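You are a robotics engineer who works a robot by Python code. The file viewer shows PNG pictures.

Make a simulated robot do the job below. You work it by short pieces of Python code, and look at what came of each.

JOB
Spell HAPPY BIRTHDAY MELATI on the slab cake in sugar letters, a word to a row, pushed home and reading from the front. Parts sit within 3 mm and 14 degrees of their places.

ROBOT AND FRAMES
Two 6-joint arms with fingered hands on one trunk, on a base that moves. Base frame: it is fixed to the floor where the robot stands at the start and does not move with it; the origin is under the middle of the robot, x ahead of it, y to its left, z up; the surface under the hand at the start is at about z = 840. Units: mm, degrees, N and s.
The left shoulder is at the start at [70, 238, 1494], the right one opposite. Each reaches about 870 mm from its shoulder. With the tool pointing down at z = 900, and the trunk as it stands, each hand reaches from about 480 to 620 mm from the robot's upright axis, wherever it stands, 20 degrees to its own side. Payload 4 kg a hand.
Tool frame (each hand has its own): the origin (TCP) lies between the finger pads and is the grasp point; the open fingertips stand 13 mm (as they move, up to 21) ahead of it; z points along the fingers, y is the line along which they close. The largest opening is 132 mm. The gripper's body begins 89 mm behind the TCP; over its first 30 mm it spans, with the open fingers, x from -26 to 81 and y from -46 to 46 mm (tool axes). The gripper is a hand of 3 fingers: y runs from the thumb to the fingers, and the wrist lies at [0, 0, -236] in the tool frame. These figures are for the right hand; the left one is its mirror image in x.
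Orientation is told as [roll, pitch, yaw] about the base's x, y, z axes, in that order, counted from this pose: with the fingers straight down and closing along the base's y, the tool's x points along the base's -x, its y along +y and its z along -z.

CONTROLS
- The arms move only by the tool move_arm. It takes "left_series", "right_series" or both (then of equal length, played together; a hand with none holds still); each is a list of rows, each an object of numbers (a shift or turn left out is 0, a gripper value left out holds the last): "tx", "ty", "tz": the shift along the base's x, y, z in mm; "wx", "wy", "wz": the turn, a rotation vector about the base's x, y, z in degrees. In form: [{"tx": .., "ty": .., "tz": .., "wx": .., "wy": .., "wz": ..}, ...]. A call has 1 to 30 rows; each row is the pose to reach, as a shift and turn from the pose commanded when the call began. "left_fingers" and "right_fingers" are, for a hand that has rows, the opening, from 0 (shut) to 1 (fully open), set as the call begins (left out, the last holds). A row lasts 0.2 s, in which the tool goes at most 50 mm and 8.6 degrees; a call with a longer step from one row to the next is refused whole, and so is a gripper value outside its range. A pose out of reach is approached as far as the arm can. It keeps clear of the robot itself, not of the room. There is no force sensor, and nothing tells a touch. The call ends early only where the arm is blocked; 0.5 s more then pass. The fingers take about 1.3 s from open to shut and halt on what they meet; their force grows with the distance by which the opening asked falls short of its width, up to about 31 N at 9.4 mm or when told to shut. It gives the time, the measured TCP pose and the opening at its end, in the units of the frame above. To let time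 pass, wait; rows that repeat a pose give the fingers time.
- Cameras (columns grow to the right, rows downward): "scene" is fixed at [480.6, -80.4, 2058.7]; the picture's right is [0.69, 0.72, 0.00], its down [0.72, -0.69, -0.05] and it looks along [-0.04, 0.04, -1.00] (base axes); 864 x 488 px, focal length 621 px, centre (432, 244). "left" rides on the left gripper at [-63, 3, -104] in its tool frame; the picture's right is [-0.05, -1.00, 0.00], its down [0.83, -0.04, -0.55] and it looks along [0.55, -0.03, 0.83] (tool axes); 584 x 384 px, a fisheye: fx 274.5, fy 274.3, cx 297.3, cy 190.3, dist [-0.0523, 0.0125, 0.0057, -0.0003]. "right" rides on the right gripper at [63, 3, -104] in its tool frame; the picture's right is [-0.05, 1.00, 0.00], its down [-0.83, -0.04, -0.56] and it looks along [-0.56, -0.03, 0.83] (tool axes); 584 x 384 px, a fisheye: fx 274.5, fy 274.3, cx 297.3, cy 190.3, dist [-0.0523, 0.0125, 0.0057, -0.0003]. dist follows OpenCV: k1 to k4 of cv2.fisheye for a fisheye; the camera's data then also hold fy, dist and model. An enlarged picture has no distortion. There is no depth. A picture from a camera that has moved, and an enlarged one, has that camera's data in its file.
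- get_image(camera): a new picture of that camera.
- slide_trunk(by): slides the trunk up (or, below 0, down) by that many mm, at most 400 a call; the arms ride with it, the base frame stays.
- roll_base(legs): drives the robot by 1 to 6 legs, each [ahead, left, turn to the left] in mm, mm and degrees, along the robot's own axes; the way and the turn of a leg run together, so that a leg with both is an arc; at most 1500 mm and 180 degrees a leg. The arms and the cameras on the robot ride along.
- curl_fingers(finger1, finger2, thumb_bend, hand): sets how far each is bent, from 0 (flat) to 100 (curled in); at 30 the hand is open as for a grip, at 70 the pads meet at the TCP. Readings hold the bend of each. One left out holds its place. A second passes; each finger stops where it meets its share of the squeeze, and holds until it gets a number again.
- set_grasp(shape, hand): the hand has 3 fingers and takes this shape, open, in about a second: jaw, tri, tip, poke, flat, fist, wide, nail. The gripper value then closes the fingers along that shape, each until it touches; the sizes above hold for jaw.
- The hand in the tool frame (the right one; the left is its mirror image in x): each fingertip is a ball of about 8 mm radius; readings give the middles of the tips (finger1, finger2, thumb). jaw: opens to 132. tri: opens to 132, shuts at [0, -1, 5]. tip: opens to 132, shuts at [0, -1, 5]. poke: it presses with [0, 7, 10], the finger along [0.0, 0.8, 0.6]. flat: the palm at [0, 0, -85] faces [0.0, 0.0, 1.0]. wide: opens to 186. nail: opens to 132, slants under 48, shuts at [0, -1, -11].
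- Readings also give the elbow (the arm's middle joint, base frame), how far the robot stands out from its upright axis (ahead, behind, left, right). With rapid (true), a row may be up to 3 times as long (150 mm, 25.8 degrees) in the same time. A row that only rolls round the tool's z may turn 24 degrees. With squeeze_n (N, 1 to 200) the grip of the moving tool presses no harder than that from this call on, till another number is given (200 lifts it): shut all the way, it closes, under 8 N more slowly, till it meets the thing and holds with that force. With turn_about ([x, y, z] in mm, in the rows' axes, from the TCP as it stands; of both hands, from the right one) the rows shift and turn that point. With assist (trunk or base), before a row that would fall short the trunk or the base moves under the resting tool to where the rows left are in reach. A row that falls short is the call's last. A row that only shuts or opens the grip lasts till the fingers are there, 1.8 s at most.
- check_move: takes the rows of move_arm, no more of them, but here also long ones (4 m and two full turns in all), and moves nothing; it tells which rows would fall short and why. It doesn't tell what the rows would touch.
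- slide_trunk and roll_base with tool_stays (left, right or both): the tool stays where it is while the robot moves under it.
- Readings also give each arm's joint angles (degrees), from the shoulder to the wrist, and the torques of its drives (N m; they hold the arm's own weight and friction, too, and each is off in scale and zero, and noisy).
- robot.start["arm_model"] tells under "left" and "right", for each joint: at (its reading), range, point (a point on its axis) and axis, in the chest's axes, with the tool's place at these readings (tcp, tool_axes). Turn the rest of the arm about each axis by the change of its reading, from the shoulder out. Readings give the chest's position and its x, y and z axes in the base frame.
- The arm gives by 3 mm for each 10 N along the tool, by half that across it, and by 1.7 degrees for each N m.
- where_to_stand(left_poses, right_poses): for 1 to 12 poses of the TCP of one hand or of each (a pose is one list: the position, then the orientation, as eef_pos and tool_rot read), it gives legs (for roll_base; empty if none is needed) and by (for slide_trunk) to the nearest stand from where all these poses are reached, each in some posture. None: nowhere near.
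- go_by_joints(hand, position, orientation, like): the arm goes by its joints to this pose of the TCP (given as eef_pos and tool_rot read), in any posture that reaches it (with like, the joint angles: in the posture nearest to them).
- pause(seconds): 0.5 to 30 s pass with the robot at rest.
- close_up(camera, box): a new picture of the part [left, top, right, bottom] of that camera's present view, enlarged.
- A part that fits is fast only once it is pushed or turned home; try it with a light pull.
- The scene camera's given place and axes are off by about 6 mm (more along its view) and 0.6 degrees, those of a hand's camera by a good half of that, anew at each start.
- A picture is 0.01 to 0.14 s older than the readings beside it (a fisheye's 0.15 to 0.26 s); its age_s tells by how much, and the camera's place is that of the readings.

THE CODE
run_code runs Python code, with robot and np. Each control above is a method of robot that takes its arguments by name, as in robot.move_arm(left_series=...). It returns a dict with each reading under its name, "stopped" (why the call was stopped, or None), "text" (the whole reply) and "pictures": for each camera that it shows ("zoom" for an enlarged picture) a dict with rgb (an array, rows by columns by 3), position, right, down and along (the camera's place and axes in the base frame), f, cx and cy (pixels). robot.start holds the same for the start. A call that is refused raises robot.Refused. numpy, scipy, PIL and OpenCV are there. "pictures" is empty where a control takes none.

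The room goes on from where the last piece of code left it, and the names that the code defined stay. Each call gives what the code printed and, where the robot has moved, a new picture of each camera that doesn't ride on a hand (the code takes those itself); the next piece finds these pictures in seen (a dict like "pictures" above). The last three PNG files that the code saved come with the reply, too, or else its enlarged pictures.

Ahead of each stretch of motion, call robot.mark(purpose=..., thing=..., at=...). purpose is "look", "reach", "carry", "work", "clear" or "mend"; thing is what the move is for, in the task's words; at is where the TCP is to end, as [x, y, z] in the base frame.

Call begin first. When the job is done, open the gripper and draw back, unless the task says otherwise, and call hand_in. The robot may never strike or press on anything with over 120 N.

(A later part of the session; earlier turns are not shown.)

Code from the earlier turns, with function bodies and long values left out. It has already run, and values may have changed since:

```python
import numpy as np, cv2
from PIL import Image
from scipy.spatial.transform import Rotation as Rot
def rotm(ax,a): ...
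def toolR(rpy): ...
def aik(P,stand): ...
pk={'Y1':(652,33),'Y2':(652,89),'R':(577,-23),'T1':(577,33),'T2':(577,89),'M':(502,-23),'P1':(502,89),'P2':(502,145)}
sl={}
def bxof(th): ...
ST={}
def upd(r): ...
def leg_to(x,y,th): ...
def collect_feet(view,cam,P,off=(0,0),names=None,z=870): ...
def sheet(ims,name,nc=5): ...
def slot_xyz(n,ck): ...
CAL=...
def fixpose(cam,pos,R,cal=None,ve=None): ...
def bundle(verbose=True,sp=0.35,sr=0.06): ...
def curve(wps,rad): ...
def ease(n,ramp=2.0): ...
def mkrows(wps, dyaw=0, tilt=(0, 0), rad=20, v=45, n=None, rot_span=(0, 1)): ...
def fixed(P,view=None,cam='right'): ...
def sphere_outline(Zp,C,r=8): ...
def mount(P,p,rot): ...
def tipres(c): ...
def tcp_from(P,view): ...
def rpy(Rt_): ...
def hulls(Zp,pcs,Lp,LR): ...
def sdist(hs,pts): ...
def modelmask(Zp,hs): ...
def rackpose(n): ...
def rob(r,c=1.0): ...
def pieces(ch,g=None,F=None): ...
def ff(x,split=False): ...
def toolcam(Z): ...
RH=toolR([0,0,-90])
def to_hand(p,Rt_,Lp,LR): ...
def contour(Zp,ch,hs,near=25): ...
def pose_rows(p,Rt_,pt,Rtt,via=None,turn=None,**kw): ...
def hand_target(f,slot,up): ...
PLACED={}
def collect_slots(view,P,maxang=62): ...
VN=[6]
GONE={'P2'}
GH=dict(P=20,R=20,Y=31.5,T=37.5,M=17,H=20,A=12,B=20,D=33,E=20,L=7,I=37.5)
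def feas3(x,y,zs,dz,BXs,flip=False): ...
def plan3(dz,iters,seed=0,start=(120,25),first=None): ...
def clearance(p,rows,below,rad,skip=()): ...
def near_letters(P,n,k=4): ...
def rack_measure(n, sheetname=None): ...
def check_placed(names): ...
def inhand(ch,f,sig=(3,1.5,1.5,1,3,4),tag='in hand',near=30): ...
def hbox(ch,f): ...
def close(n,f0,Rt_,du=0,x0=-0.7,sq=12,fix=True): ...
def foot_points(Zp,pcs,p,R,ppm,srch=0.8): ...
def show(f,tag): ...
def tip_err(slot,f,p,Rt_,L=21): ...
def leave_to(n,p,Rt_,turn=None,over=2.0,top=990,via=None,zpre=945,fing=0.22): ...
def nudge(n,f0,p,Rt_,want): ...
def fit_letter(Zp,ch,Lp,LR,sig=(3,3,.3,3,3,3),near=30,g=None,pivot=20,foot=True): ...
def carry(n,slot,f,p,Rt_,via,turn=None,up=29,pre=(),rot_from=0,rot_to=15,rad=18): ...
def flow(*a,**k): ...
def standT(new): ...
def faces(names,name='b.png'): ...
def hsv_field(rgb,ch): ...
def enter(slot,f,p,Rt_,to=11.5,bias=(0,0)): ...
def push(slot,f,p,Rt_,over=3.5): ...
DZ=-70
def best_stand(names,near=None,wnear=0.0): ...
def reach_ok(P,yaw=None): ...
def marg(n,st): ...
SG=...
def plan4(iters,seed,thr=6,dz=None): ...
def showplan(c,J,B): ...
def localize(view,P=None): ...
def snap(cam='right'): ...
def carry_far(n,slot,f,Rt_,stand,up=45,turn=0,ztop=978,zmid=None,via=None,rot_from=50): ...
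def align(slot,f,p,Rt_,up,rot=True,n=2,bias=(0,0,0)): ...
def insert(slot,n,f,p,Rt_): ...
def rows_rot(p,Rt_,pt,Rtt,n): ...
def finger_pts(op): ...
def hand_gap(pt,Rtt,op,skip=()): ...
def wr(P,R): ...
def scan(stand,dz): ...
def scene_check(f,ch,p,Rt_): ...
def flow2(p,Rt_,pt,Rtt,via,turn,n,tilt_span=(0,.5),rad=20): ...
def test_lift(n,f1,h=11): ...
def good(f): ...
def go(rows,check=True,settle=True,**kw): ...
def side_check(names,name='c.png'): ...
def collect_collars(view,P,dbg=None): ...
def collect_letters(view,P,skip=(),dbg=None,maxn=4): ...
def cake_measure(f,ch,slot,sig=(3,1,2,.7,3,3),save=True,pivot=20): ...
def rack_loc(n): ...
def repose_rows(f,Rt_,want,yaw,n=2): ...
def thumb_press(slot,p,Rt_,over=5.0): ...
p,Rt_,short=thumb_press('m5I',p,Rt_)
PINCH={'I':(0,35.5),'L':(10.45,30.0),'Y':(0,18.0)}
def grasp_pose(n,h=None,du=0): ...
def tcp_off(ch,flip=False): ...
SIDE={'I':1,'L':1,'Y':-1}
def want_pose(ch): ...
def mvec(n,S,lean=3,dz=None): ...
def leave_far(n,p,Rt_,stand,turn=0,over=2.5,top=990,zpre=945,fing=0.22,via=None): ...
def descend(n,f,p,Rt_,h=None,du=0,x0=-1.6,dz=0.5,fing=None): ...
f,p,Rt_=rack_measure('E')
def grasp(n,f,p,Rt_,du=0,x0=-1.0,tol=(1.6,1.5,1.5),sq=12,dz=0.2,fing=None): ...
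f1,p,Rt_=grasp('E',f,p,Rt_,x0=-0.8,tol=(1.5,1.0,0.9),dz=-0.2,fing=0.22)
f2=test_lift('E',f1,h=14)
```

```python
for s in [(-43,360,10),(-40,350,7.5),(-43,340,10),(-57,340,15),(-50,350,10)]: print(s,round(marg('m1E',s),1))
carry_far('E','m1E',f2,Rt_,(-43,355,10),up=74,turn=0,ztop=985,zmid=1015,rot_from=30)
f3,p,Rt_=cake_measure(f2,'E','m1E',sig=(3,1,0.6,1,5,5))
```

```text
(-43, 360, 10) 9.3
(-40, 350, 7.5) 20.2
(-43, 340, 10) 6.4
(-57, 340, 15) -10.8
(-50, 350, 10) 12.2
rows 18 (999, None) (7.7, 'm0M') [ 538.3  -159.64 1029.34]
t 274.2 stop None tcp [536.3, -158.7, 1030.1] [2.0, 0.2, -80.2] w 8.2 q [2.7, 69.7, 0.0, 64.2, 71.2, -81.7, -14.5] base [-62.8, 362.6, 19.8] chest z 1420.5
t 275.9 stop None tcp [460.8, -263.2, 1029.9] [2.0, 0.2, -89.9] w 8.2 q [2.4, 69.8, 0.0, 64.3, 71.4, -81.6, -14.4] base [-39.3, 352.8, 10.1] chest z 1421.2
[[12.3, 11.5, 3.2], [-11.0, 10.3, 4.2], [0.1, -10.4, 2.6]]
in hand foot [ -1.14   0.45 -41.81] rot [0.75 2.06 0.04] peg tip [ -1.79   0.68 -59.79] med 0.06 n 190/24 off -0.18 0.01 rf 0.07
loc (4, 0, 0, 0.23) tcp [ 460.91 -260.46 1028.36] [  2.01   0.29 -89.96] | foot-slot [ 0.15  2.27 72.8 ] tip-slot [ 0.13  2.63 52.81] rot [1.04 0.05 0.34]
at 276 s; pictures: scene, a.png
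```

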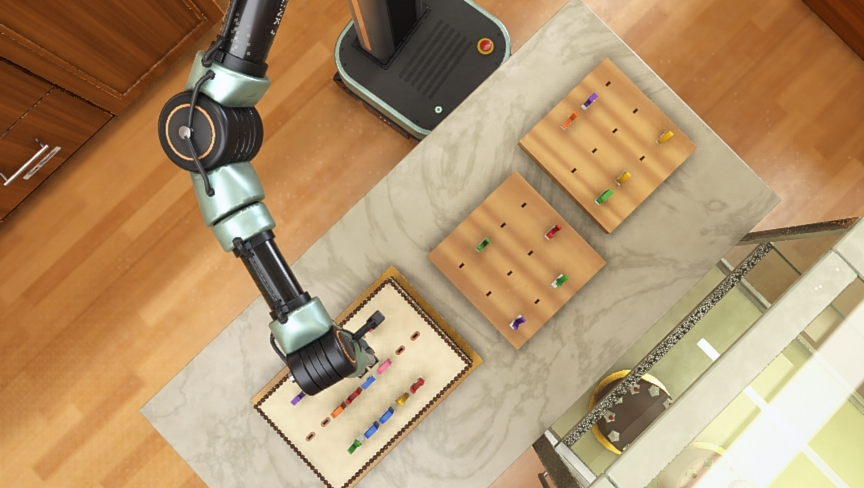

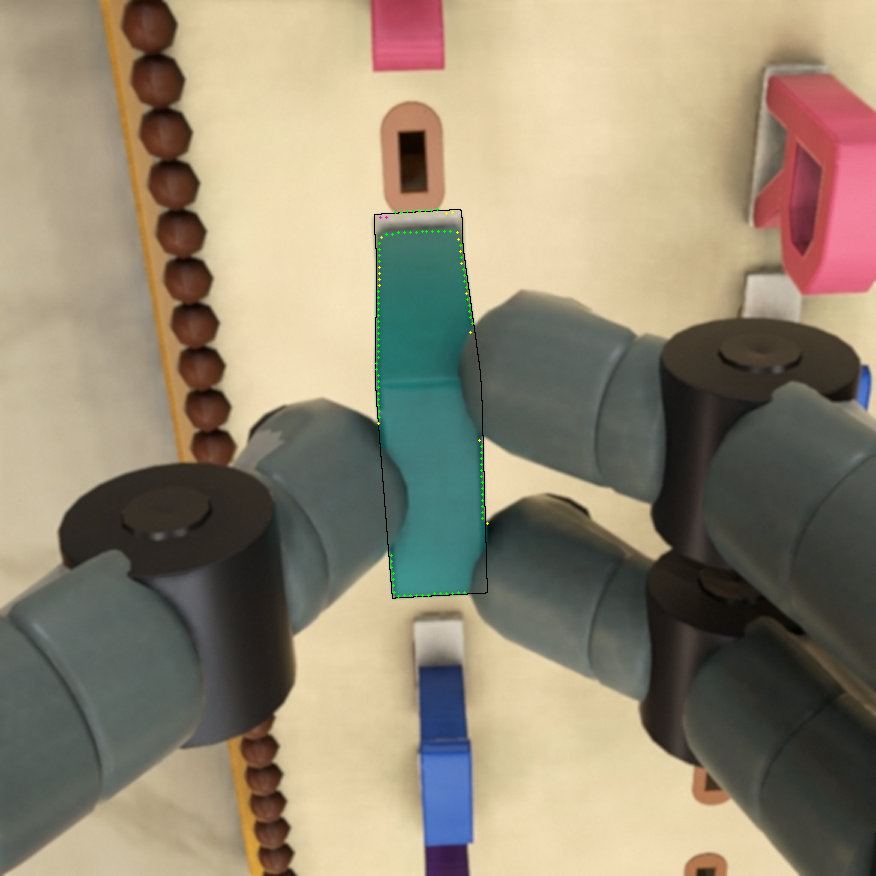

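```python
ok,f,p,Rt_,short=insert('m1E','E',f3,p,Rt_)
```

```text
t 277.5 stop None tcp [458.3, -263.2, 979.9] [2.0, 0.2, -89.9] w 8.3 q [7.2, 62.3, 0.0, 57.4, 63.5, -79.8, -19.1] base [-39.4, 352.8, 10.1] chest z 1420.9
[[12.3, 11.5, 3.2], [-11.0, 10.3, 4.2], [0.1, -10.4, 2.6]]
in hand foot [ -1.08   0.5  -42.  ] rot [1.09 1.99 0.11] peg tip [ -1.7    0.84 -59.99] med 0.06 n 154/27 off -0.17 0.02 rf 0.06
loc (5, 0, 0, 0.24) tcp [ 459.27 -262.56  981.92] [  2.03   0.26 -89.94] | foot-slot [-1.41  0.21 26.17] tip-slot [-1.4   0.68  6.18] rot [ 1.34 -0.04  0.43]
t 279.0 stop None tcp [461.0, -264.2, 966.9] [2.0, 0.2, -89.9] w 8.6 q [9.7, 59.8, 0.0, 54.1, 60.6, -79.2, -21.1] base [-39.4, 352.8, 10.1] chest z 1420.9
[[12.3, 11.5, 3.2], [-11.6, 10.8, 3.8], [0.1, -10.4, 2.6]] [5.5, 10.77, -0.69, 2.7, 0.05, 0.06, 0.06]
in hand foot [ -1.33   0.09 -42.3 ] rot [ 0.94  2.26 -0.45] peg tip [ -2.04   0.39 -60.28] med 0.05 n 135/22 off -0.15 -0.01 rf -0.01
loc (5, 0, 0, 0.21) tcp [ 461.53 -263.1   967.39] [  2.02   0.24 -89.97] | foot-slot [ 0.59 -0.77 11.34] tip-slot [ 0.51 -0.35 -8.66] rot [ 1.19  0.25 -0.16]
asked [ 1.4  -0.63] -14.670949353512924 moved [  2.26  -0.55 -14.53]
t 280.4 stop None tcp [460.4, -262.7, 953.5] [2.1, 0.1, -90.0] w 8.8 q [10.9, 58.0, 0.0, 51.8, 58.8, -78.0, -22.5] base [-39.4, 352.8, 10.1] chest z 1419.1
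[[12.3, 11.5, 3.2], [-11.6, 10.8, 3.8], [0.1, -10.4, 2.6]] [5.23, 9.18, -0.72, 1.67, -0.02, 0.04, -0.02]
in hand foot [ -1.07  -0.6  -42.51] rot [ 0.74  1.88 -0.54] peg tip [ -1.66  -0.37 -60.5 ] med 0.05 n 125/8 off -0.10 -0.01 rf -0.41
loc (5, 0, 0, 0.25) tcp [ 460.51 -262.26  953.68] [  2.13   0.19 -89.92] | foot-slot [-0.05 -0.66 -2.58] tip-slot [  0.03  -0.33 -22.58] rot [ 0.95 -0.25 -0.2 ]
moved [ -1.02   0.85 -13.71] short 2.1237339487138343
HOME
at 280 s; pictures: scene, a.png
```

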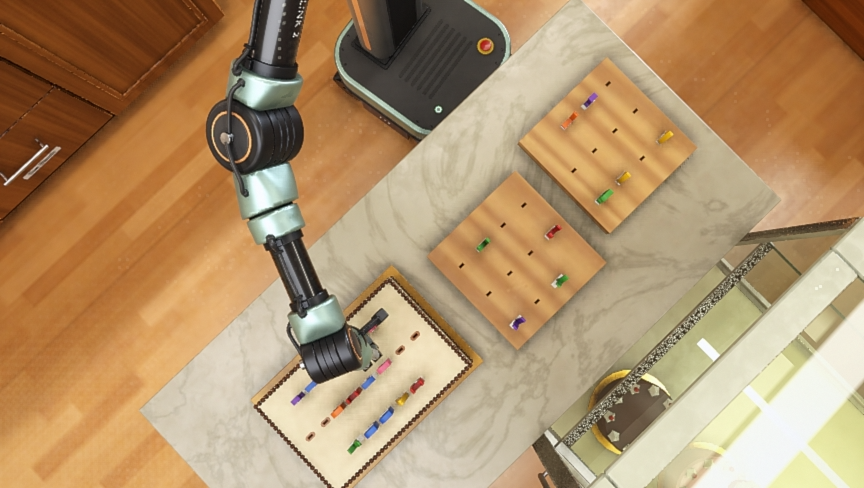

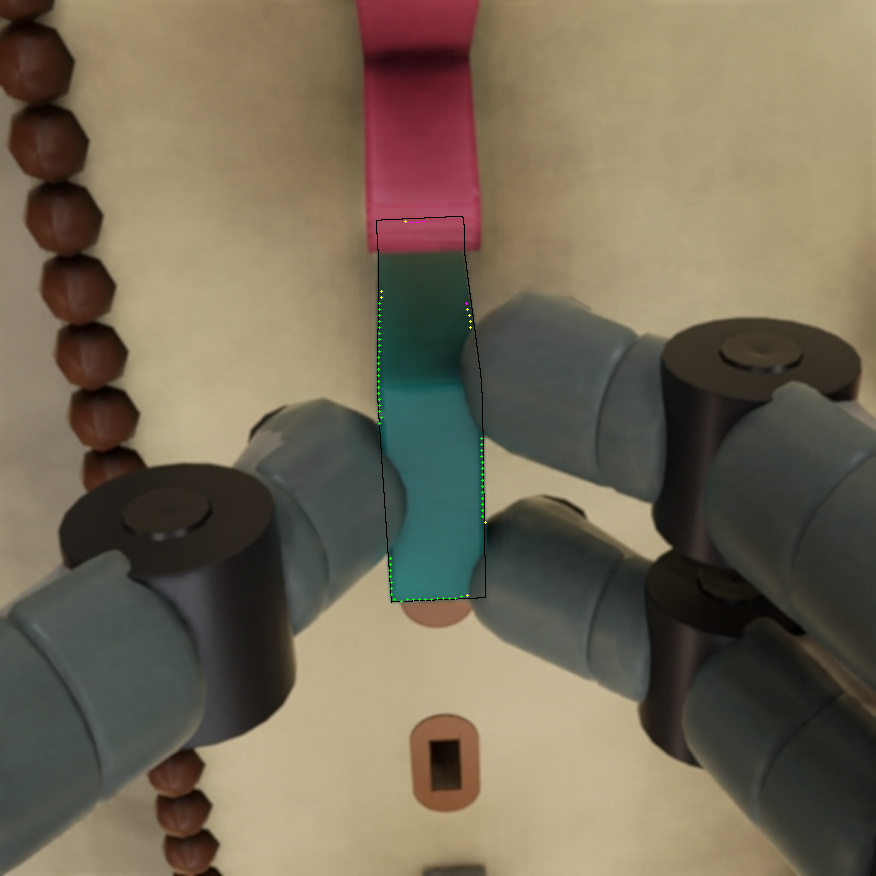

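```python
for s in [(-57,400,20),(-50,400,20),(-62,380,25),(-60,370,25),(-45,400,17.5),(-40,400,20)]: print('I2',s,round(marg('I2',s),1),round(bxof(s[2]),1))
for s in [(-21,380,15),(-18,370,12.5),(-15,380,12.5),(-20,360,12.5),(-20,370,15)]: print('b1I',s,round(marg('b1I',s),1),round(marg('A1',s),1),round(marg('A3',s),1),round(bxof(s[2]),1))
r=leave_far('I2',p,Rt_,(-57,400,20),over=short,top=996,fing=0.37,turn=20)
f,p,Rt_=rack_measure('I2')
check_placed(['m0M','m1E'])
```

```text
I2 (-57, 400, 20) 9.4 -21.8
I2 (-50, 400, 20) 5.3 -21.8
I2 (-62, 380, 25) 21.4 -26.9
I2 (-60, 370, 25) 22.4 -26.9
I2 (-45, 400, 17.5) -19.3 -18.8
I2 (-40, 400, 20) -0.9 -21.8
b1I (-21, 380, 15) 8.7 8.6 54.6 -15.5
b1I (-18, 370, 12.5) 16.8 -7.3 43.6 -11.9
b1I (-15, 380, 12.5) 12.7 -6.9 47.9 -11.9
b1I (-20, 360, 12.5) 19.0 -8.1 39.0 -11.9
b1I (-20, 370, 15) 6.6 4.3 53.1 -15.5
rows 18 (17.4, 'm0M') (17.0, 'I2') [440.3 233.5 945. ]
t 285.5 stop None tcp [438.5, 231.4, 944.8] [0.0, -0.1, -68.8] w 49.3 q [7.8, -6.6, 0.0, 100.6, -6.9, -108.3, -12.5] base [-39.4, 352.8, 10.1] chest z 1421.0
t 287.2 stop None tcp [436.2, 365.6, 944.3] [0.0, -0.3, -58.9] w 49.3 q [7.8, -6.5, 0.0, 100.7, -6.8, -108.3, -12.5] base [-61.8, 403.3, 20.0] chest z 1420.2
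rack foot [ -1.54  -3.1  -71.41] rot [  0.43  -0.28 -30.72] peg tip [ -1.42  -2.99 -89.41] med 0.07 n 364/107 off 0.02 -0.01 rf -0.01
loc (0, 6, 0, 0.32) [ 3.73 -1.73 -0.32 -0.02 -0.04 -0.03] tcp [438.35 363.4  944.57] [ -0.05  -0.19 -58.81] fit shift [-0.05 -0.2   0.19  0.14 -0.33  0.47]
m0M [ 0.15  0.25  0.    0.44 -0.35 -1.08  0.06  0.01] 103 0.07
m1E [ 0.19  0.22 -0.   -0.23  0.21 -0.04 -0.08  0.  ] 82 0.07
at 287 s; pictures: scene, a.png, b.png
```

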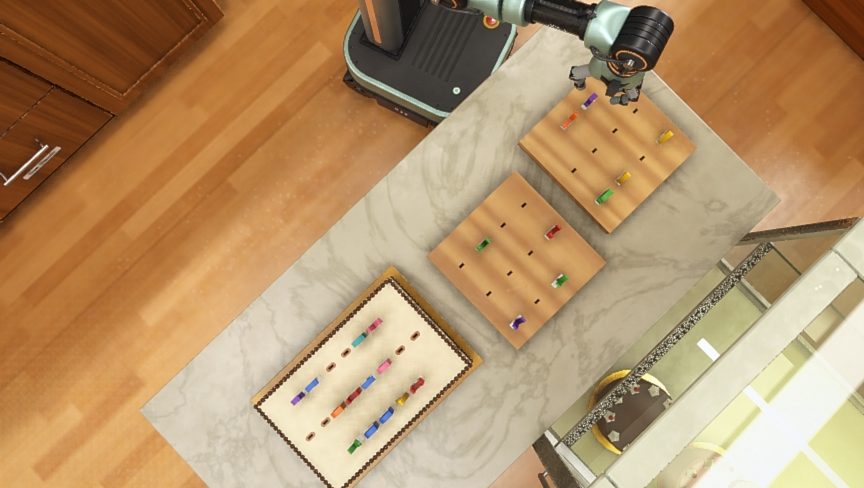

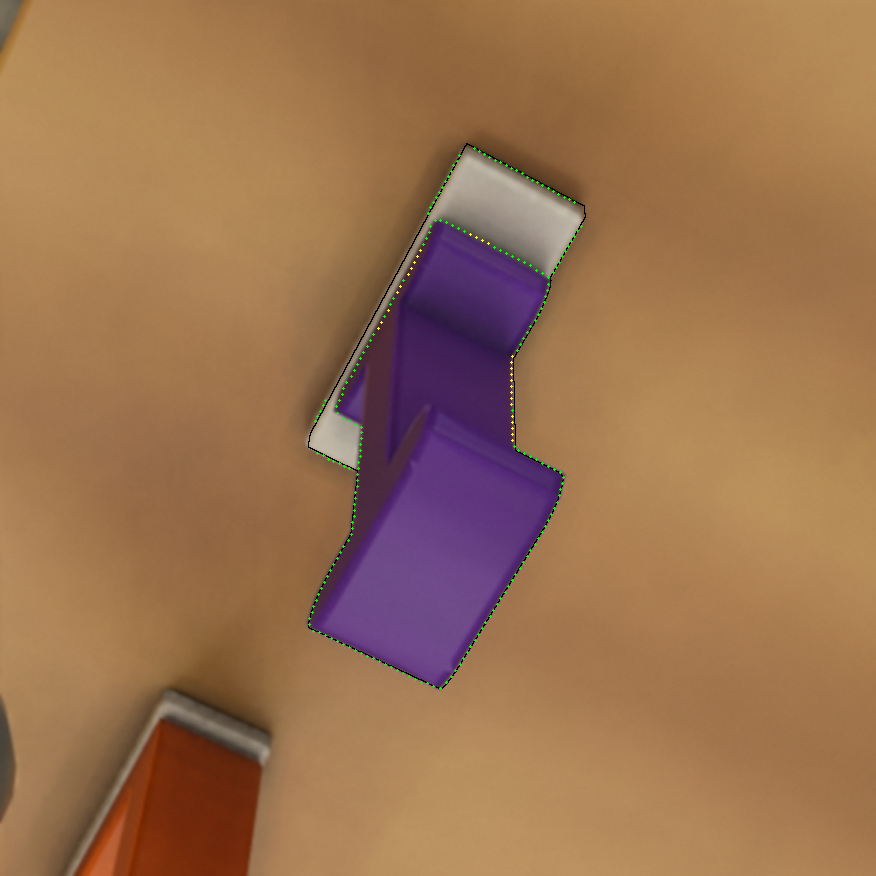

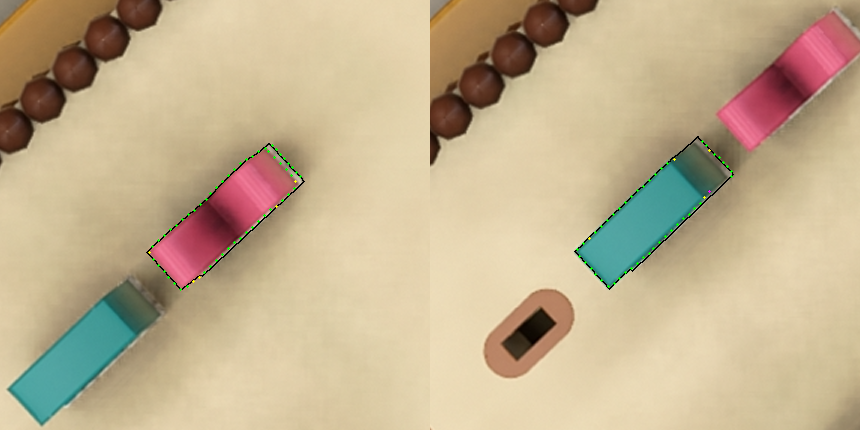

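```python
fb=dict(f); fb['p']=f['p']+(Rt_@RH.T).T@[0,1.2,0]
f1,p,Rt_=grasp('I2',fb,p,Rt_,tol=(1.5,1.5,1.8),dz=0)
f2=test_lift('I2',f1,h=14)
```

```text
t 288.5 stop None tcp [434.6, 369.4, 913.6] [-0.1, -0.2, -58.9] w 49.3 q [6.6, -6.8, 0.0, 96.3, -6.9, -102.9, -12.0] base [-61.6, 403.1, 20.0] chest z 1421.0
rack foot [ -0.74  -5.51 -40.29] rot [  0.41  -0.42 -30.51] peg tip [ -0.58  -5.42 -58.29] med 0.11 n 406/112 off 0.05 -0.01 rf -0.02
loc (0, 4, 0, 0.51) [ 2.9  -3.29  0.37 -0.04 -0.03 -0.  ] tcp [436.51 365.07 913.67] [ -0.11  -0.19 -58.85] fit shift [-0.   -0.11  0.42  0.08 -0.41  0.65]
off [-0.49 -0.27 -0.08]
t 289.8 stop None tcp [434.6, 369.2, 913.7] [0.0, -0.2, -58.9] w 30.6 q [6.6, -6.7, 0.0, 96.4, -7.0, -102.9, -12.0] base [-61.7, 403.1, 20.0] chest z 1421.0
[[12.0, 31.8, 4.8], [-12.0, 14.3, 3.5], [0.2, -12.5, 3.6]]
shut foot [ -0.65  -4.82 -40.2 ] rot [  0.46  -0.27 -30.42] peg tip [ -0.54  -4.71 -58.2 ] med 0.11 n 279/79 off 0.05 -0.03 rf -0.04
t 291.0 stop None tcp [435.7, 368.2, 926.6] [0.0, -0.3, -58.9] w 27.7 q [7.0, -7.0, 0.0, 98.4, -7.3, -105.2, -12.3] base [-61.6, 403.1, 20.0] chest z 1421.0
[[12.0, 31.8, 4.8], [-11.7, 11.1, 4.9], [-0.7, -8.6, 4.8]]
half out foot [ -0.11  -4.21 -39.36] rot [  1.44   1.34 -33.37] peg tip [ -0.38  -3.67 -57.35] med 0.09 n 208/113 off 0.03 -0.09 rf -0.05
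at 291 s; pictures: scene, a.png, b.png
```

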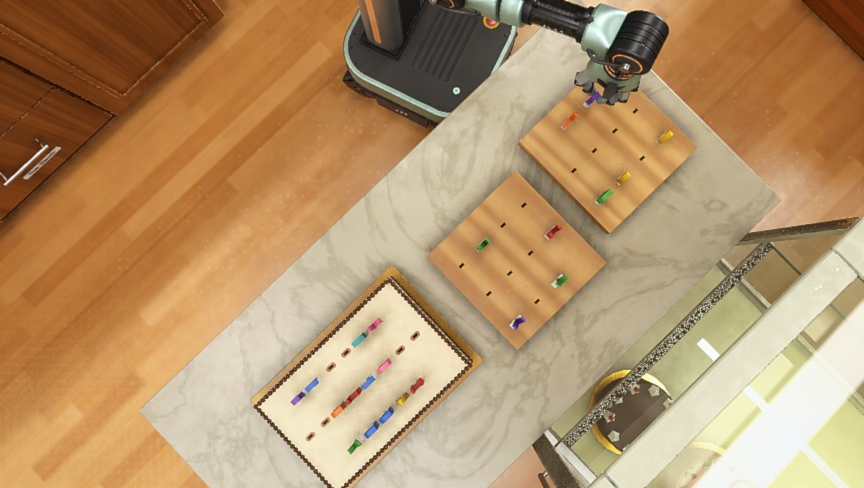

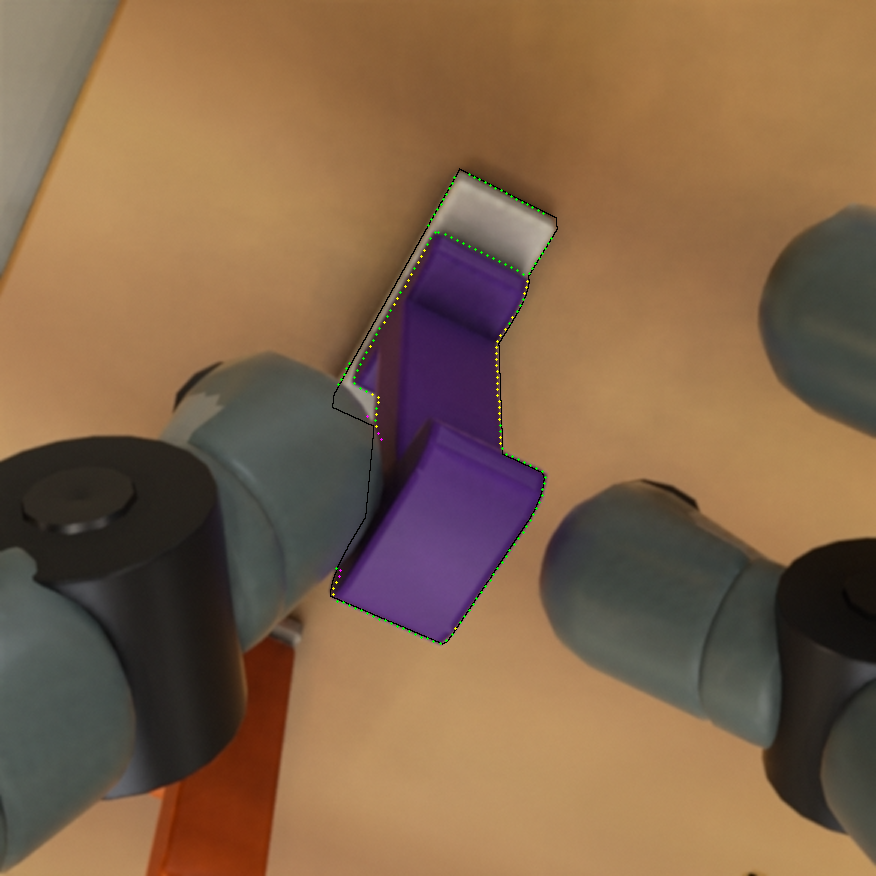

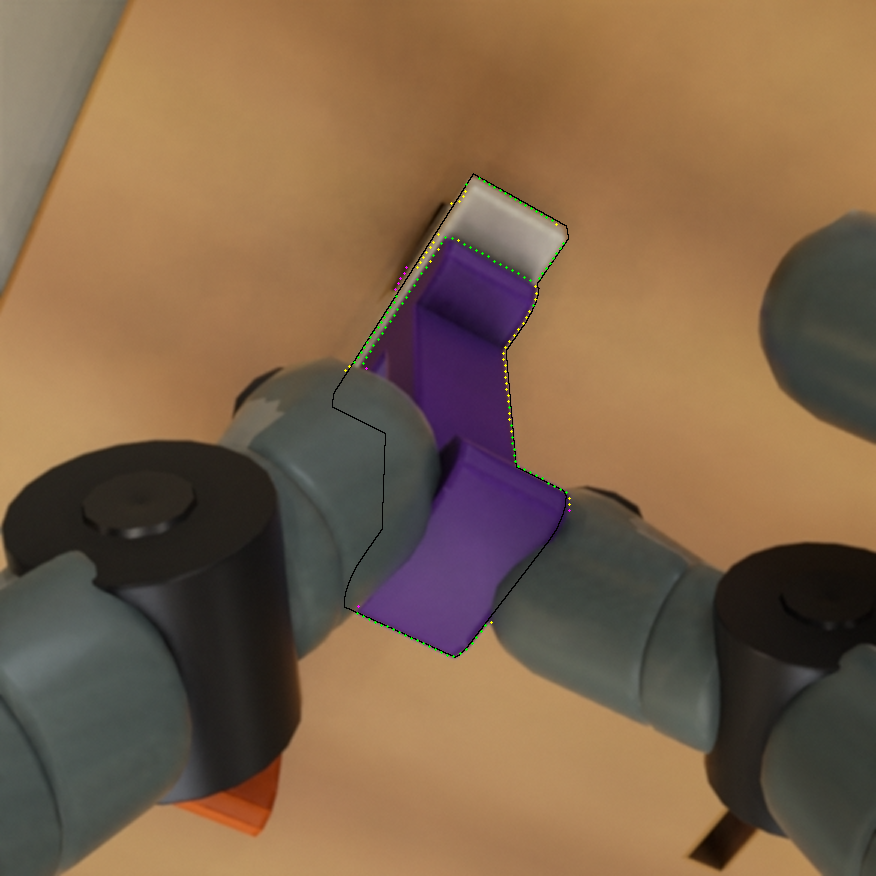

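```python
for s in [(-21,380,15),(-24,378,15),(-24,382,15),(-22,385,14.5)]: print(s,round(marg('b1I',s),1),round(marg('A1',s),1))
carry_far('I2','b1I',f2,Rt_,(-25,383,14.8),up=75,turn=0,ztop=985,zmid=1015,rot_from=30)
f3=inhand('I',f2,sig=(3,1,.5,2,4,4))
f3,p,Rt_=cake_measure(f3,'I','b1I',sig=(3,1,0.4,1,3,3))
```

```text
(-21, 380, 15) 8.7 8.6
(-24, 378, 15) 10.2 10.3
(-24, 382, 15) 8.3 11.8
(-22, 385, 14.5) 7.2 9.0
rows 18 (10.3, 'L') (8.6, 'b2R') [ 539.21 -148.03 1027.95]
CHECK: right hand would fall short: row 4, 5, 6 (row 4: joint 5 at its end (1 is at the shoulder); short by 11.0 mm and 0.0 degrees; another posture of the arm reaches the last pose; with assist the robot looks for a place from which the rows are in reach)
right fingertips at the last pose, as now bent (base frame): [[555.0, -119.0, 1023.0], [554.0, -151.0, 1024.0], [531.0, -154.0, 1024.0]]
Traceback (most recent call last):
  File "code126", line 3, in <module>
    carry_far('I2','b1I',f2,Rt_,(-25,383,14.8),up=75,turn=0,ztop=985,zmid=1015,rot_from=30)
    ~~~~~~~~~^^^^^^^^^^^^^^^^^^^^^^^^^^^^^^^^^^^^^^^^^^^^^^^^^^^^^^^^^^^^^^^^^^^^^^^^^^^^^^
  File "code71", line 28, in carry_far
    robot.mark(purpose='carry',thing='letter '+n[0],at=hand_target(f,slot,-1)[0].tolist()); go(rows)
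                                                                                            ~~^^^^^^
  File "code87", line 9, in go
    if not tx.startswith('every row is in reach'): print('CHECK:',tx); raise RuntimeError('not in reach')
                                                                       ^^^^^^^^^^^^^^^^^^^^^^^^^^^^^^^^^^
RuntimeError: not in reach
at 291 s; pictures: scene
```

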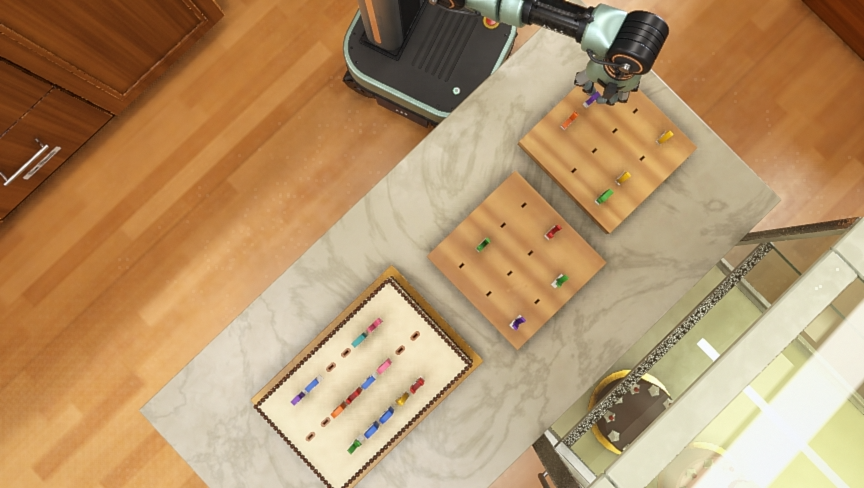

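```python
pc=ST['p'].copy()
carry_far('I2','b1I',f2,Rt_,(-25,383,14.8),up=75,turn=0,rot_from=30,via=[[pc[0],pc[1],952],[475,335,962],[500,200,995],[528,-70,1025]])
f3=inhand('I',f2,sig=(3,1,.5,2,4,4))
f3,p,Rt_=cake_measure(f3,'I','b1I',sig=(3,1,0.4,1,3,3))
```

```text
rows 17 (999, None) (8.6, 'b2R') [ 539.21 -148.03 1027.95]
t 295.7 stop None tcp [536.9, -149.2, 1027.2] [0.9, -1.7, -51.5] w 27.7 q [3.8, 69.8, 0.0, 59.2, 70.1, -81.3, -47.6] base [-61.7, 403.1, 20.0] chest z 1419.9
t 297.2 stop None tcp [523.8, -221.9, 1025.1] [1.0, -1.3, -56.7] w 27.1 q [3.9, 69.8, 0.0, 59.1, 70.2, -81.3, -47.6] base [-20.5, 380.7, 14.7] chest z 1421.2
[[12.0, 31.8, 4.8], [-11.7, 11.1, 4.9], [-0.7, -8.6, 4.8]]
in hand foot [ -0.09  -3.64 -39.36] rot [  2.11   1.9  -33.54] peg tip [ -0.47  -2.84 -57.34] med 0.08 n 208/114 off 0.00 -0.17 rf -0.23
in hand foot [ -0.03  -3.47 -39.3 ] rot [  2.44   1.99 -33.41] peg tip [ -0.4   -2.57 -57.27] med 0.09 n 161/73 off -0.04 -0.07 rf -0.43
loc (3, 0, 1, 0.27) tcp [ 523.44 -218.52 1026.45] [  0.81  -1.47 -56.66] | foot-slot [-0.46  2.66 73.52] tip-slot [-0.84  2.99 53.53] rot [0.96 1.08 0.19]
at 297 s; pictures: scene, a.png
```

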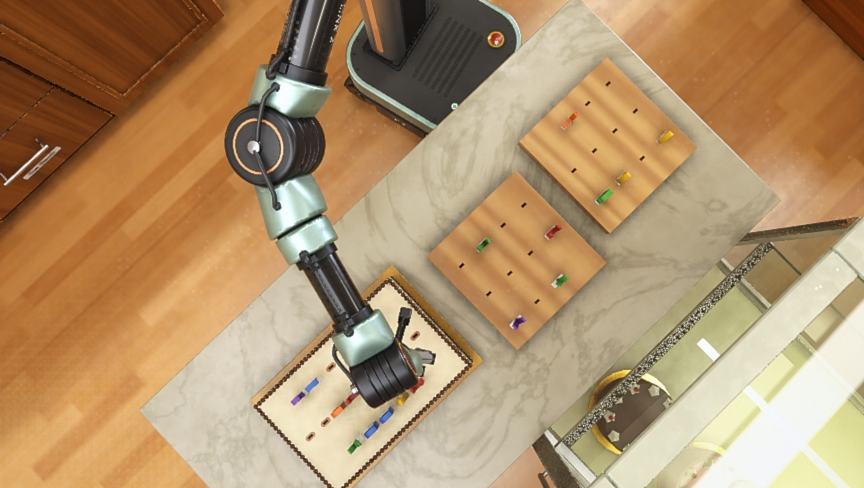

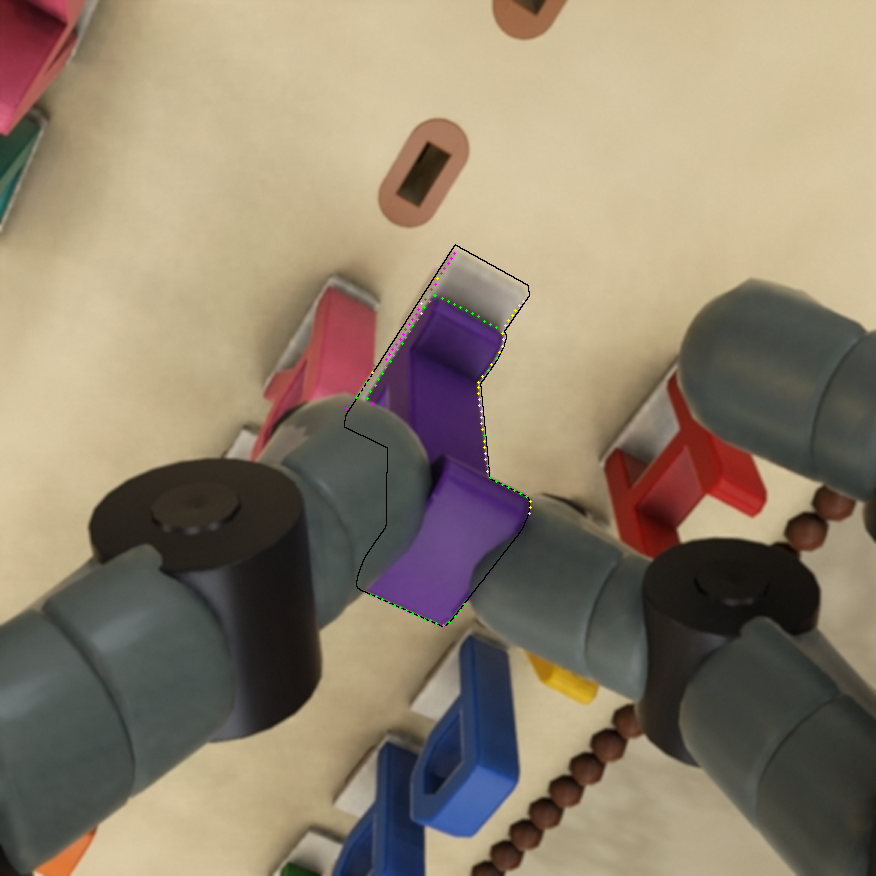

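```python
def insert_pinch(slot,n,f,p,Rt_):
    for k in range(3):
        e=tip_err(slot,f,p,Rt_); rv=Rot.from_matrix(rotm([0,0,1],-CAL['ck'][3])@Rt_@RH.T@f['R']).as_rotvec(degrees=True)
        rot=(np.abs(rv)>[1.6,1.6,2.0]).any()
        if not rot and np.abs(e[:2]).max()<2.3 and e[2]<14: break
        if k==2: print('not settled'); return False,f,p,Rt_
        align(slot,f,p,Rt_,24-2*k,rot=rot); f,p,Rt_=cake_measure(f,slot[-1],slot,sig=(3,.7,.4,.7,3,3))
        if f['med']>0.14: print('poor fit'); return False,f,p,Rt_
    ok,f,p,Rt_=enter(slot,f,p,Rt_)
    if not ok: print('ENTER?'); return False,f,p,Rt_
    ok,f,p,Rt_,short=push(slot,f,p,Rt_,over=0.8); up=tip_err(slot,f,p,Rt_,3)[2]; print('up',up)
    return up<2.0,f,p,Rt_
def thumb_press(slot,p,Rt_,over=3.8):
    ch=slot[-1]; s0=slot_xyz(slot,CAL['ck']); th=Rt_@np.array([0,-9.0,4.2]); top=s0+[0,PINCH[ch][0],2+40.8]
    pc=top+[0,0,8]-th; d=pc-p          # TCP when the thumb just touches a seated letter
    W=[(-2,0,0.5),(-4,0,4)]+[(-4,0,z) for z in np.arange(12,d[2]-2,9)]+[(-2.5,d[1]*.3,d[2]+2),(d[0]*.45,d[1]*.7,d[2]+5.5),(d[0],d[1],d[2]+4.5),(d[0],d[1],d[2]+1.5),(d[0],d[1],d[2]-1.5),(d[0],d[1],d[2]-over),(d[0],d[1],d[2]-over)]
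    print(d)
    robot.mark(purpose='work',thing='letter '+ch,at=pc.tolist())
    r=robot.curl_fingers(**{'finger2' if SIDE[ch]>0 else 'finger1':58},hand='right'); print(r['right_fingertips'],r['right_joint torques'])
    r=go([dict(tx=float(a),ty=float(b),tz=float(c)) for a,b,c in W]); print(r['right_fingertips'],r['right_joint torques'])
    VN[0]+=1; view=f'R{VN[0]:03d}'; P=snap(); ns=len(collect_slots(view,P))
    if ns<4: collect_collars(view,P)
    if ns<3: collect_letters(view,P,skip=(slot,))
    q=localize(view); p2,R2=tcp_from(P,view); print('loc',q,p2,'short',p2[2]-(pc[2]-over))
    return p2,R2,p2[2]-(pc[2]-over)
ok,f,p,Rt_=insert_pinch('b1I','I2',f3,p,Rt_)
if ok:
    PLACED['b1I']='I2'; p,Rt_,short=thumb_press('b1I',p,Rt_); side_check(['b1I','b2R','m0M'])
```

```text
t 298.7 stop None tcp [522.3, -222.3, 977.7] [0.9, -1.6, -56.7] w 27.1 q [10.2, 62.0, 0.0, 50.8, 61.4, -79.2, -53.0] base [-20.8, 380.9, 14.7] chest z 1421.5
[[12.0, 31.8, 4.8], [-11.7, 11.1, 4.9], [-0.7, -8.6, 4.8]]
in hand foot [  0.04  -3.6  -39.36] rot [  2.3    1.58 -32.38] peg tip [ -0.24  -2.78 -57.34] med 0.09 n 161/69 off -0.04 -0.13 rf -0.19
loc (3, 0, 1, 0.34) tcp [ 522.74 -221.43  979.22] [  0.76  -1.56 -56.68] | foot-slot [-1.01 -0.41 26.24] tip-slot [-1.24 -0.12  6.24] rot [0.84 0.66 1.19]
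t 300.2 stop None tcp [523.7, -221.8, 963.4] [0.9, -1.6, -56.7] w 27.1 q [12.5, 59.7, 0.0, 47.7, 58.8, -78.2, -54.8] base [-20.8, 380.9, 14.7] chest z 1421.5
[[12.0, 31.8, 4.8], [-11.7, 11.1, 4.9], [-0.7, -8.6, 4.8]] [6.17, 11.16, -0.87, 2.6, -0.1, 0.03, 0.03]
in hand foot [  0.22  -3.31 -39.3 ] rot [  2.73   1.34 -31.96] peg tip [  0.06  -2.38 -57.28] med 0.10 n 166/80 off -0.04 -0.02 rf -0.05
loc (2, 0, 2, 0.48) tcp [ 523.36 -221.48  965.51] [  0.84  -1.49 -56.63] | foot-slot [-0.36 -0.01 12.58] tip-slot [-0.55  0.48 -7.42] rot [1.4  0.53 1.66]
asked [1.22 0.14] -14.736091018720117 moved [  0.62  -0.05 -13.71]
t 301.6 stop None tcp [524.8, -220.8, 952.3] [1.0, -1.9, -56.6] w 27.0 q [14.4, 58.0, 0.0, 44.8, 56.6, -77.0, -56.4] base [-20.8, 380.9, 14.7] chest z 1420.4
[[12.0, 31.8, 4.8], [-11.7, 11.1, 4.9], [0.0, -8.0, 3.1]] [4.81, 9.47, -0.65, 2.09, 0.14, 0.09, 0.04]
in hand foot [ -0.39  -3.68 -38.67] rot [  2.15   2.78 -32.97] peg tip [ -1.03  -2.8  -56.63] med 0.11 n 162/99 off -0.01 -0.12 rf -0.12
loc (1, 0, 2, 0.28) tcp [ 524.45 -220.52  952.5 ] [  0.9   -1.81 -56.62] | foot-slot [0.5  0.09 0.24] tip-slot [ -0.03   0.16 -19.76] rot [0.21 1.49 0.65]
moved [  1.08   0.96 -13.01] short 1.3730759074075423
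up 0.23507171666983595
[ 9.68  0.97 13.37]
[[12.0, 31.8, 4.8], [-11.7, 28.3, 5.5], [0.4, -10.2, 5.6]] [6.43, 10.66, -0.54, 2.18, -0.04, -0.09, 0.01]
t 305.0 stop None tcp [533.2, -222.9, 967.3] [0.5, -1.9, -56.7] w 25.8 q [18.6, 57.5, 0.0, 43.0, 53.5, -79.2, -57.2] base [-20.9, 380.8, 14.7] chest z 1421.3
[[12.0, 31.8, 4.8], [-12.3, 29.3, 4.8], [0.5, -6.5, 4.3]] [4.49, 5.08, -0.67, 1.41, 0.63, 0.24, 0.04]
loc (3, 0, 0, 0.08) [ 533.27 -221.03  966.47] short 4.392445857889697
b1I offset [ 1.2   0.5   1.77 -0.07  1.99 -0.07] 332 149 0.08
b2R offset [-0.02 -0.04  0.77 -0.26 -0.06 -0.41] 64 69 0.06
m0M offset [ 0.08  0.18 -0.06  0.06  0.11 -1.27] 452 138 0.04
at 305 s; pictures: scene, a.png, c.png
```

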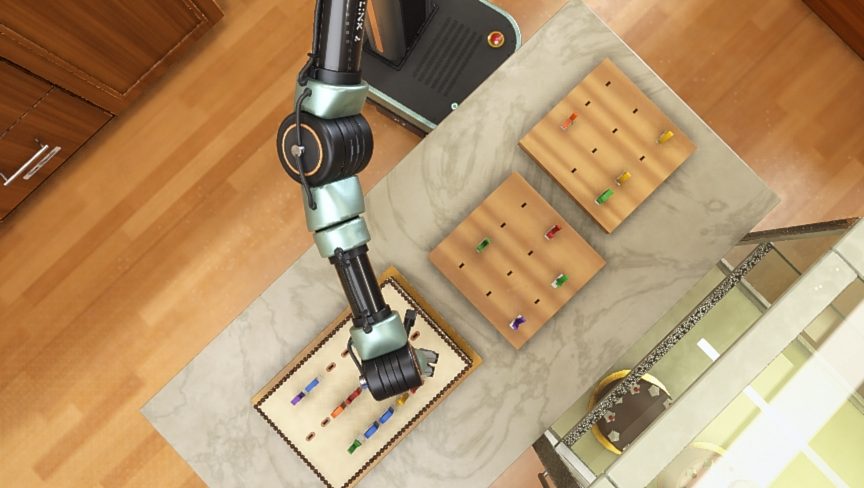

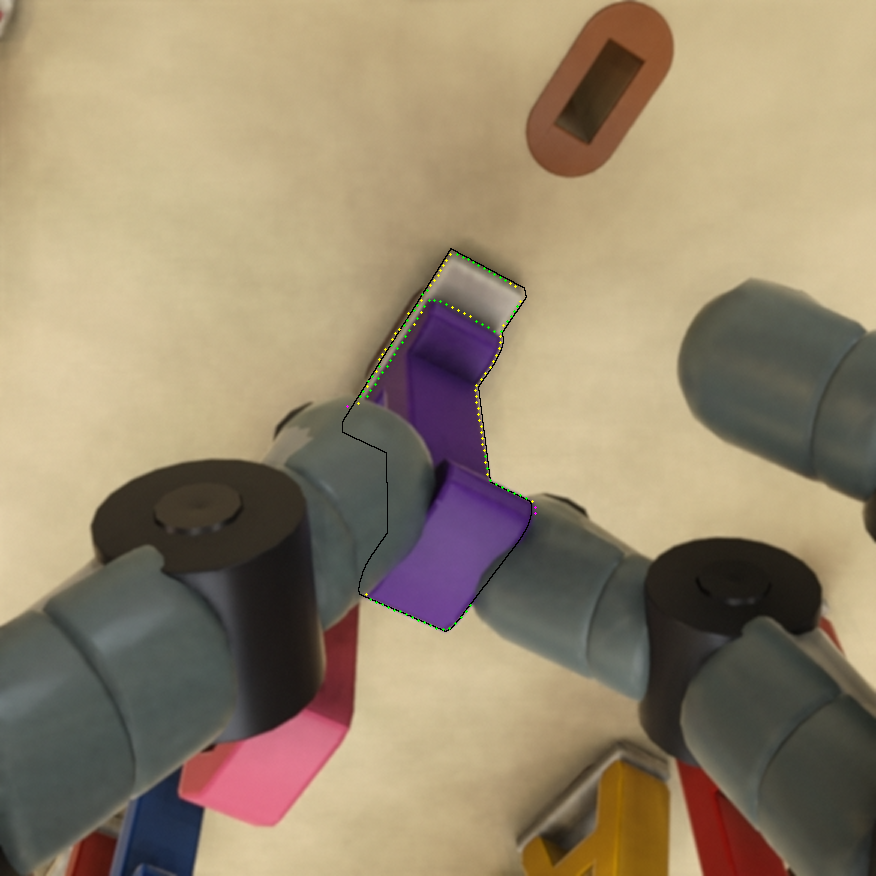

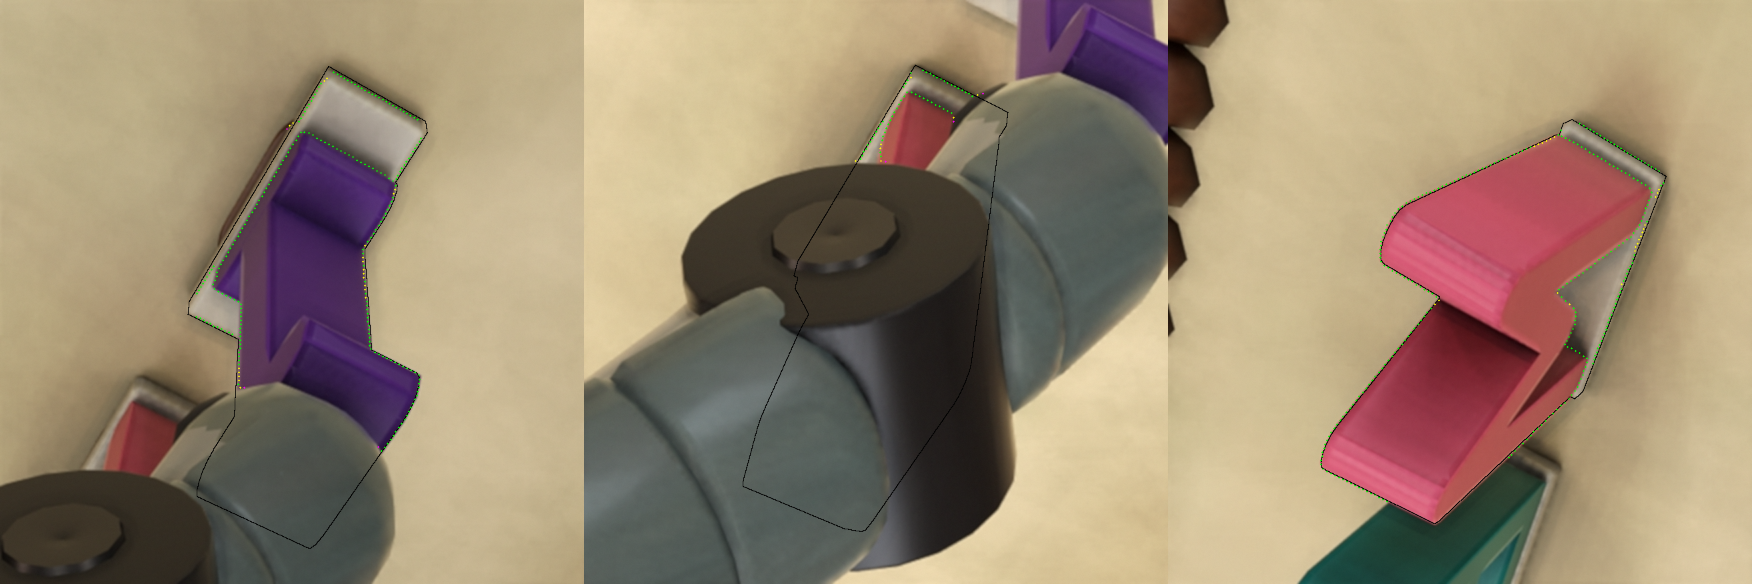

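```python
def leave_to(n,p,Rt_,turn=None,over=2.0,top=990,via=None,zpre=945,fing=0.22):
    pt,Rtt=grasp_pose(n); pt[2]=zpre; pc=p-[0,0,over]; d=pt[:2]-p[:2]; d/=np.linalg.norm(d)
    via=via or [[p[0],p[1],top],[*(pt[:2]-60*d),max(978,zpre+5)]]
    rows=flow(pc,Rt_,pt,Rtt,via=via,turn=turn,pre=[(0,0,over),(0,0,over+1)] if fing else [(0,0,over+1)],rot_from=max(975-p[2],5),rot_to=5,acc=8,rad=16)
    c=clearance(pc,rows,14,50); print('rows',len(rows),c)
    if c[0]<3 or len(rows)>30: raise RuntimeError('path')
    robot.mark(purpose='reach',thing='letter '+n[0],at=pt.tolist()); return go(rows,**(dict(right_fingers=fing) if fing else {}))
print(marg('A1',ST['base']))
r=leave_to('A1',p,Rt_,turn=-30,over=short,top=998,fing=None)
f,p,Rt_=rack_measure('A1')
check_placed(['b1I','b2R'])
```

```text
7.477678206754888
rows 20 (14.1, 'b1I')
t 310.2 stop None tcp [587.9, 414.9, 940.3] [0.5, 0.2, -89.8] w 28.2 q [36.2, -12.6, 0.0, 57.1, -10.1, -93.3, 21.4] base [-20.8, 380.9, 14.7] chest z 1420.5
rack foot [ -0.47   4.25 -68.37] rot [-0.1   0.59 -0.16] peg tip [ -0.66   4.22 -86.37] med 0.03 n 390/46 off 0.06 0.04 rf 0.03
loc (0, 0, 0, 0) [ 1.12  0.22 -0.96  0.    0.    0.  ] tcp [586.74 414.53 941.36] [  0.51   0.11 -89.87] fit shift [-0.4   3.92  0.01  0.01  0.08 -0.02]
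b1I [ 0.04 -0.32  0.    0.61 -0.01  1.12  0.08 -0.03] 85 0.05
b2R [-0.06 -0.59  0.    0.57  0.33 -0.85  0.03  0.01] 102 0.07
at 310 s; pictures: scene, a.png, b.png
```

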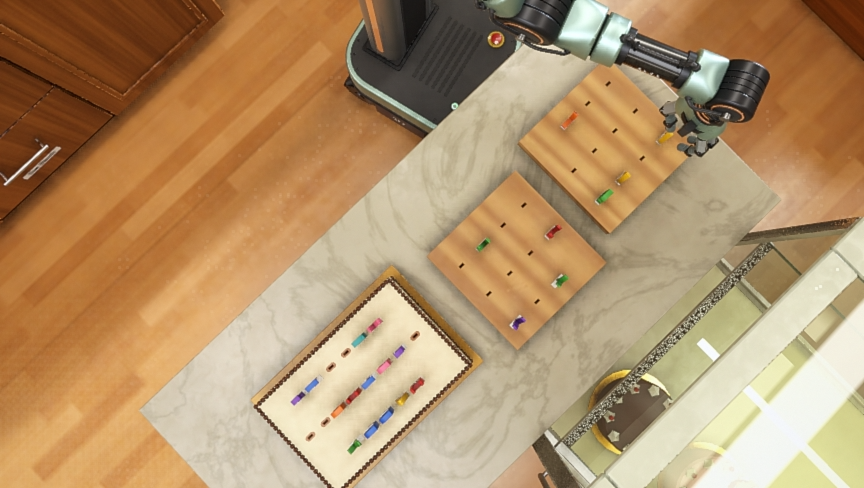

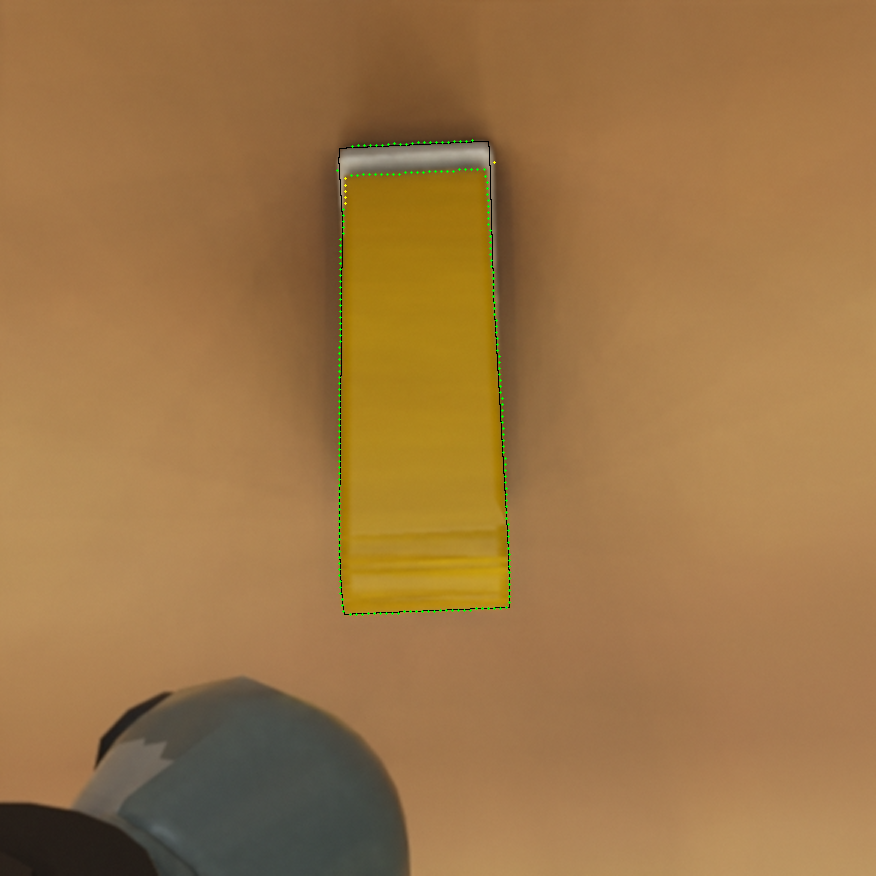

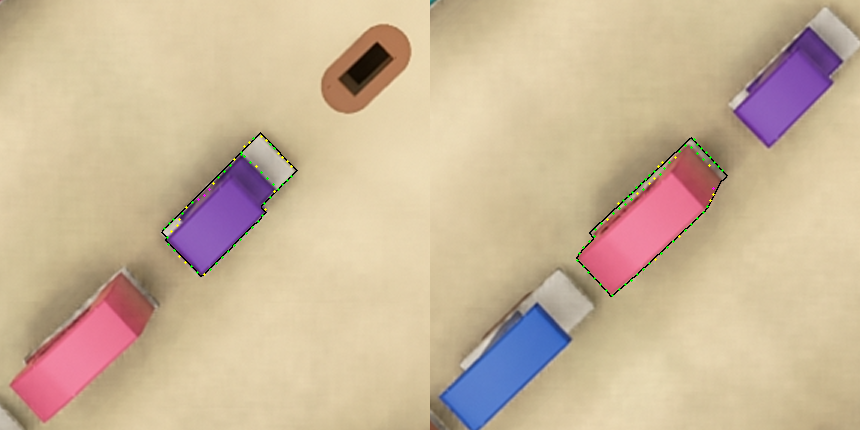

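```python
fb=dict(f); fb['p']=f['p']+(Rt_@RH.T).T@[0,0.8,0]
f1,p,Rt_=grasp('A1',fb,p,Rt_,x0=-1.0,tol=(1.6,1.5,1.3),dz=0.3,fing=0.22)
```

```text
t 311.9 stop None tcp [586.0, 418.9, 889.7] [0.5, 0.2, -89.8] w 28.7 q [38.8, -11.9, 0.0, 43.4, -9.3, -82.2, 23.3] base [-20.8, 380.9, 14.7] chest z 1420.5
rack foot [ -1.38  -0.48 -17.19] rot [ 0.07  0.53 -0.12] peg tip [ -1.54  -0.46 -35.19] med 0.03 n 466/48 off 0.07 0.02 rf 0.02
loc (0, 0, 0, 0) [-0.33 -0.53 -0.61  0.    0.    0.  ] tcp [586.21 419.36 890.36] [  0.45   0.16 -89.83] fit shift [-2.29  3.85  0.19  0.23  0.08  0.04]
off [-0.38 -0.48 -1.49]
nudge [-0.38 -0.48 -1.49]
t 312.5 stop None tcp [588.2, 420.2, 887.0] [0.5, 0.1, -89.8] w 28.7 q [38.9, -11.8, 0.0, 42.9, -9.2, -81.9, 23.3] base [-20.8, 380.9, 14.7] chest z 1420.5
rack foot [ -0.89   0.28 -14.97] rot [-0.37  0.58 -0.26] peg tip [ -1.07   0.16 -32.97] med 0.03 n 464/48 off -0.00 -0.02 rf -0.04
loc (0, 0, 0, 0) [ 0.52  0.66 -0.52  0.    0.    0.  ] tcp [587.85 419.48 887.55] [  0.56   0.06 -89.75] fit shift [-0.17  4.87 -0.41 -0.3   0.02 -0.01]
t 314.0 stop None tcp [588.3, 420.3, 887.1] [0.5, 0.2, -89.8] w 7.0 q [38.9, -11.8, 0.0, 42.9, -9.2, -81.9, 23.3] base [-20.8, 380.9, 14.7] chest z 1420.5
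[[12.0, 12.6, 5.7], [-12.4, 10.8, 4.3], [0.8, -12.3, 3.6]]
shut foot [ -1.56   0.8  -14.97] rot [-0.51  1.65 -2.27] peg tip [ -2.08   0.65 -32.97] med 0.05 n 370/41 off 0.05 0.02 rf -0.00
at 314 s; pictures: scene, a.png
```

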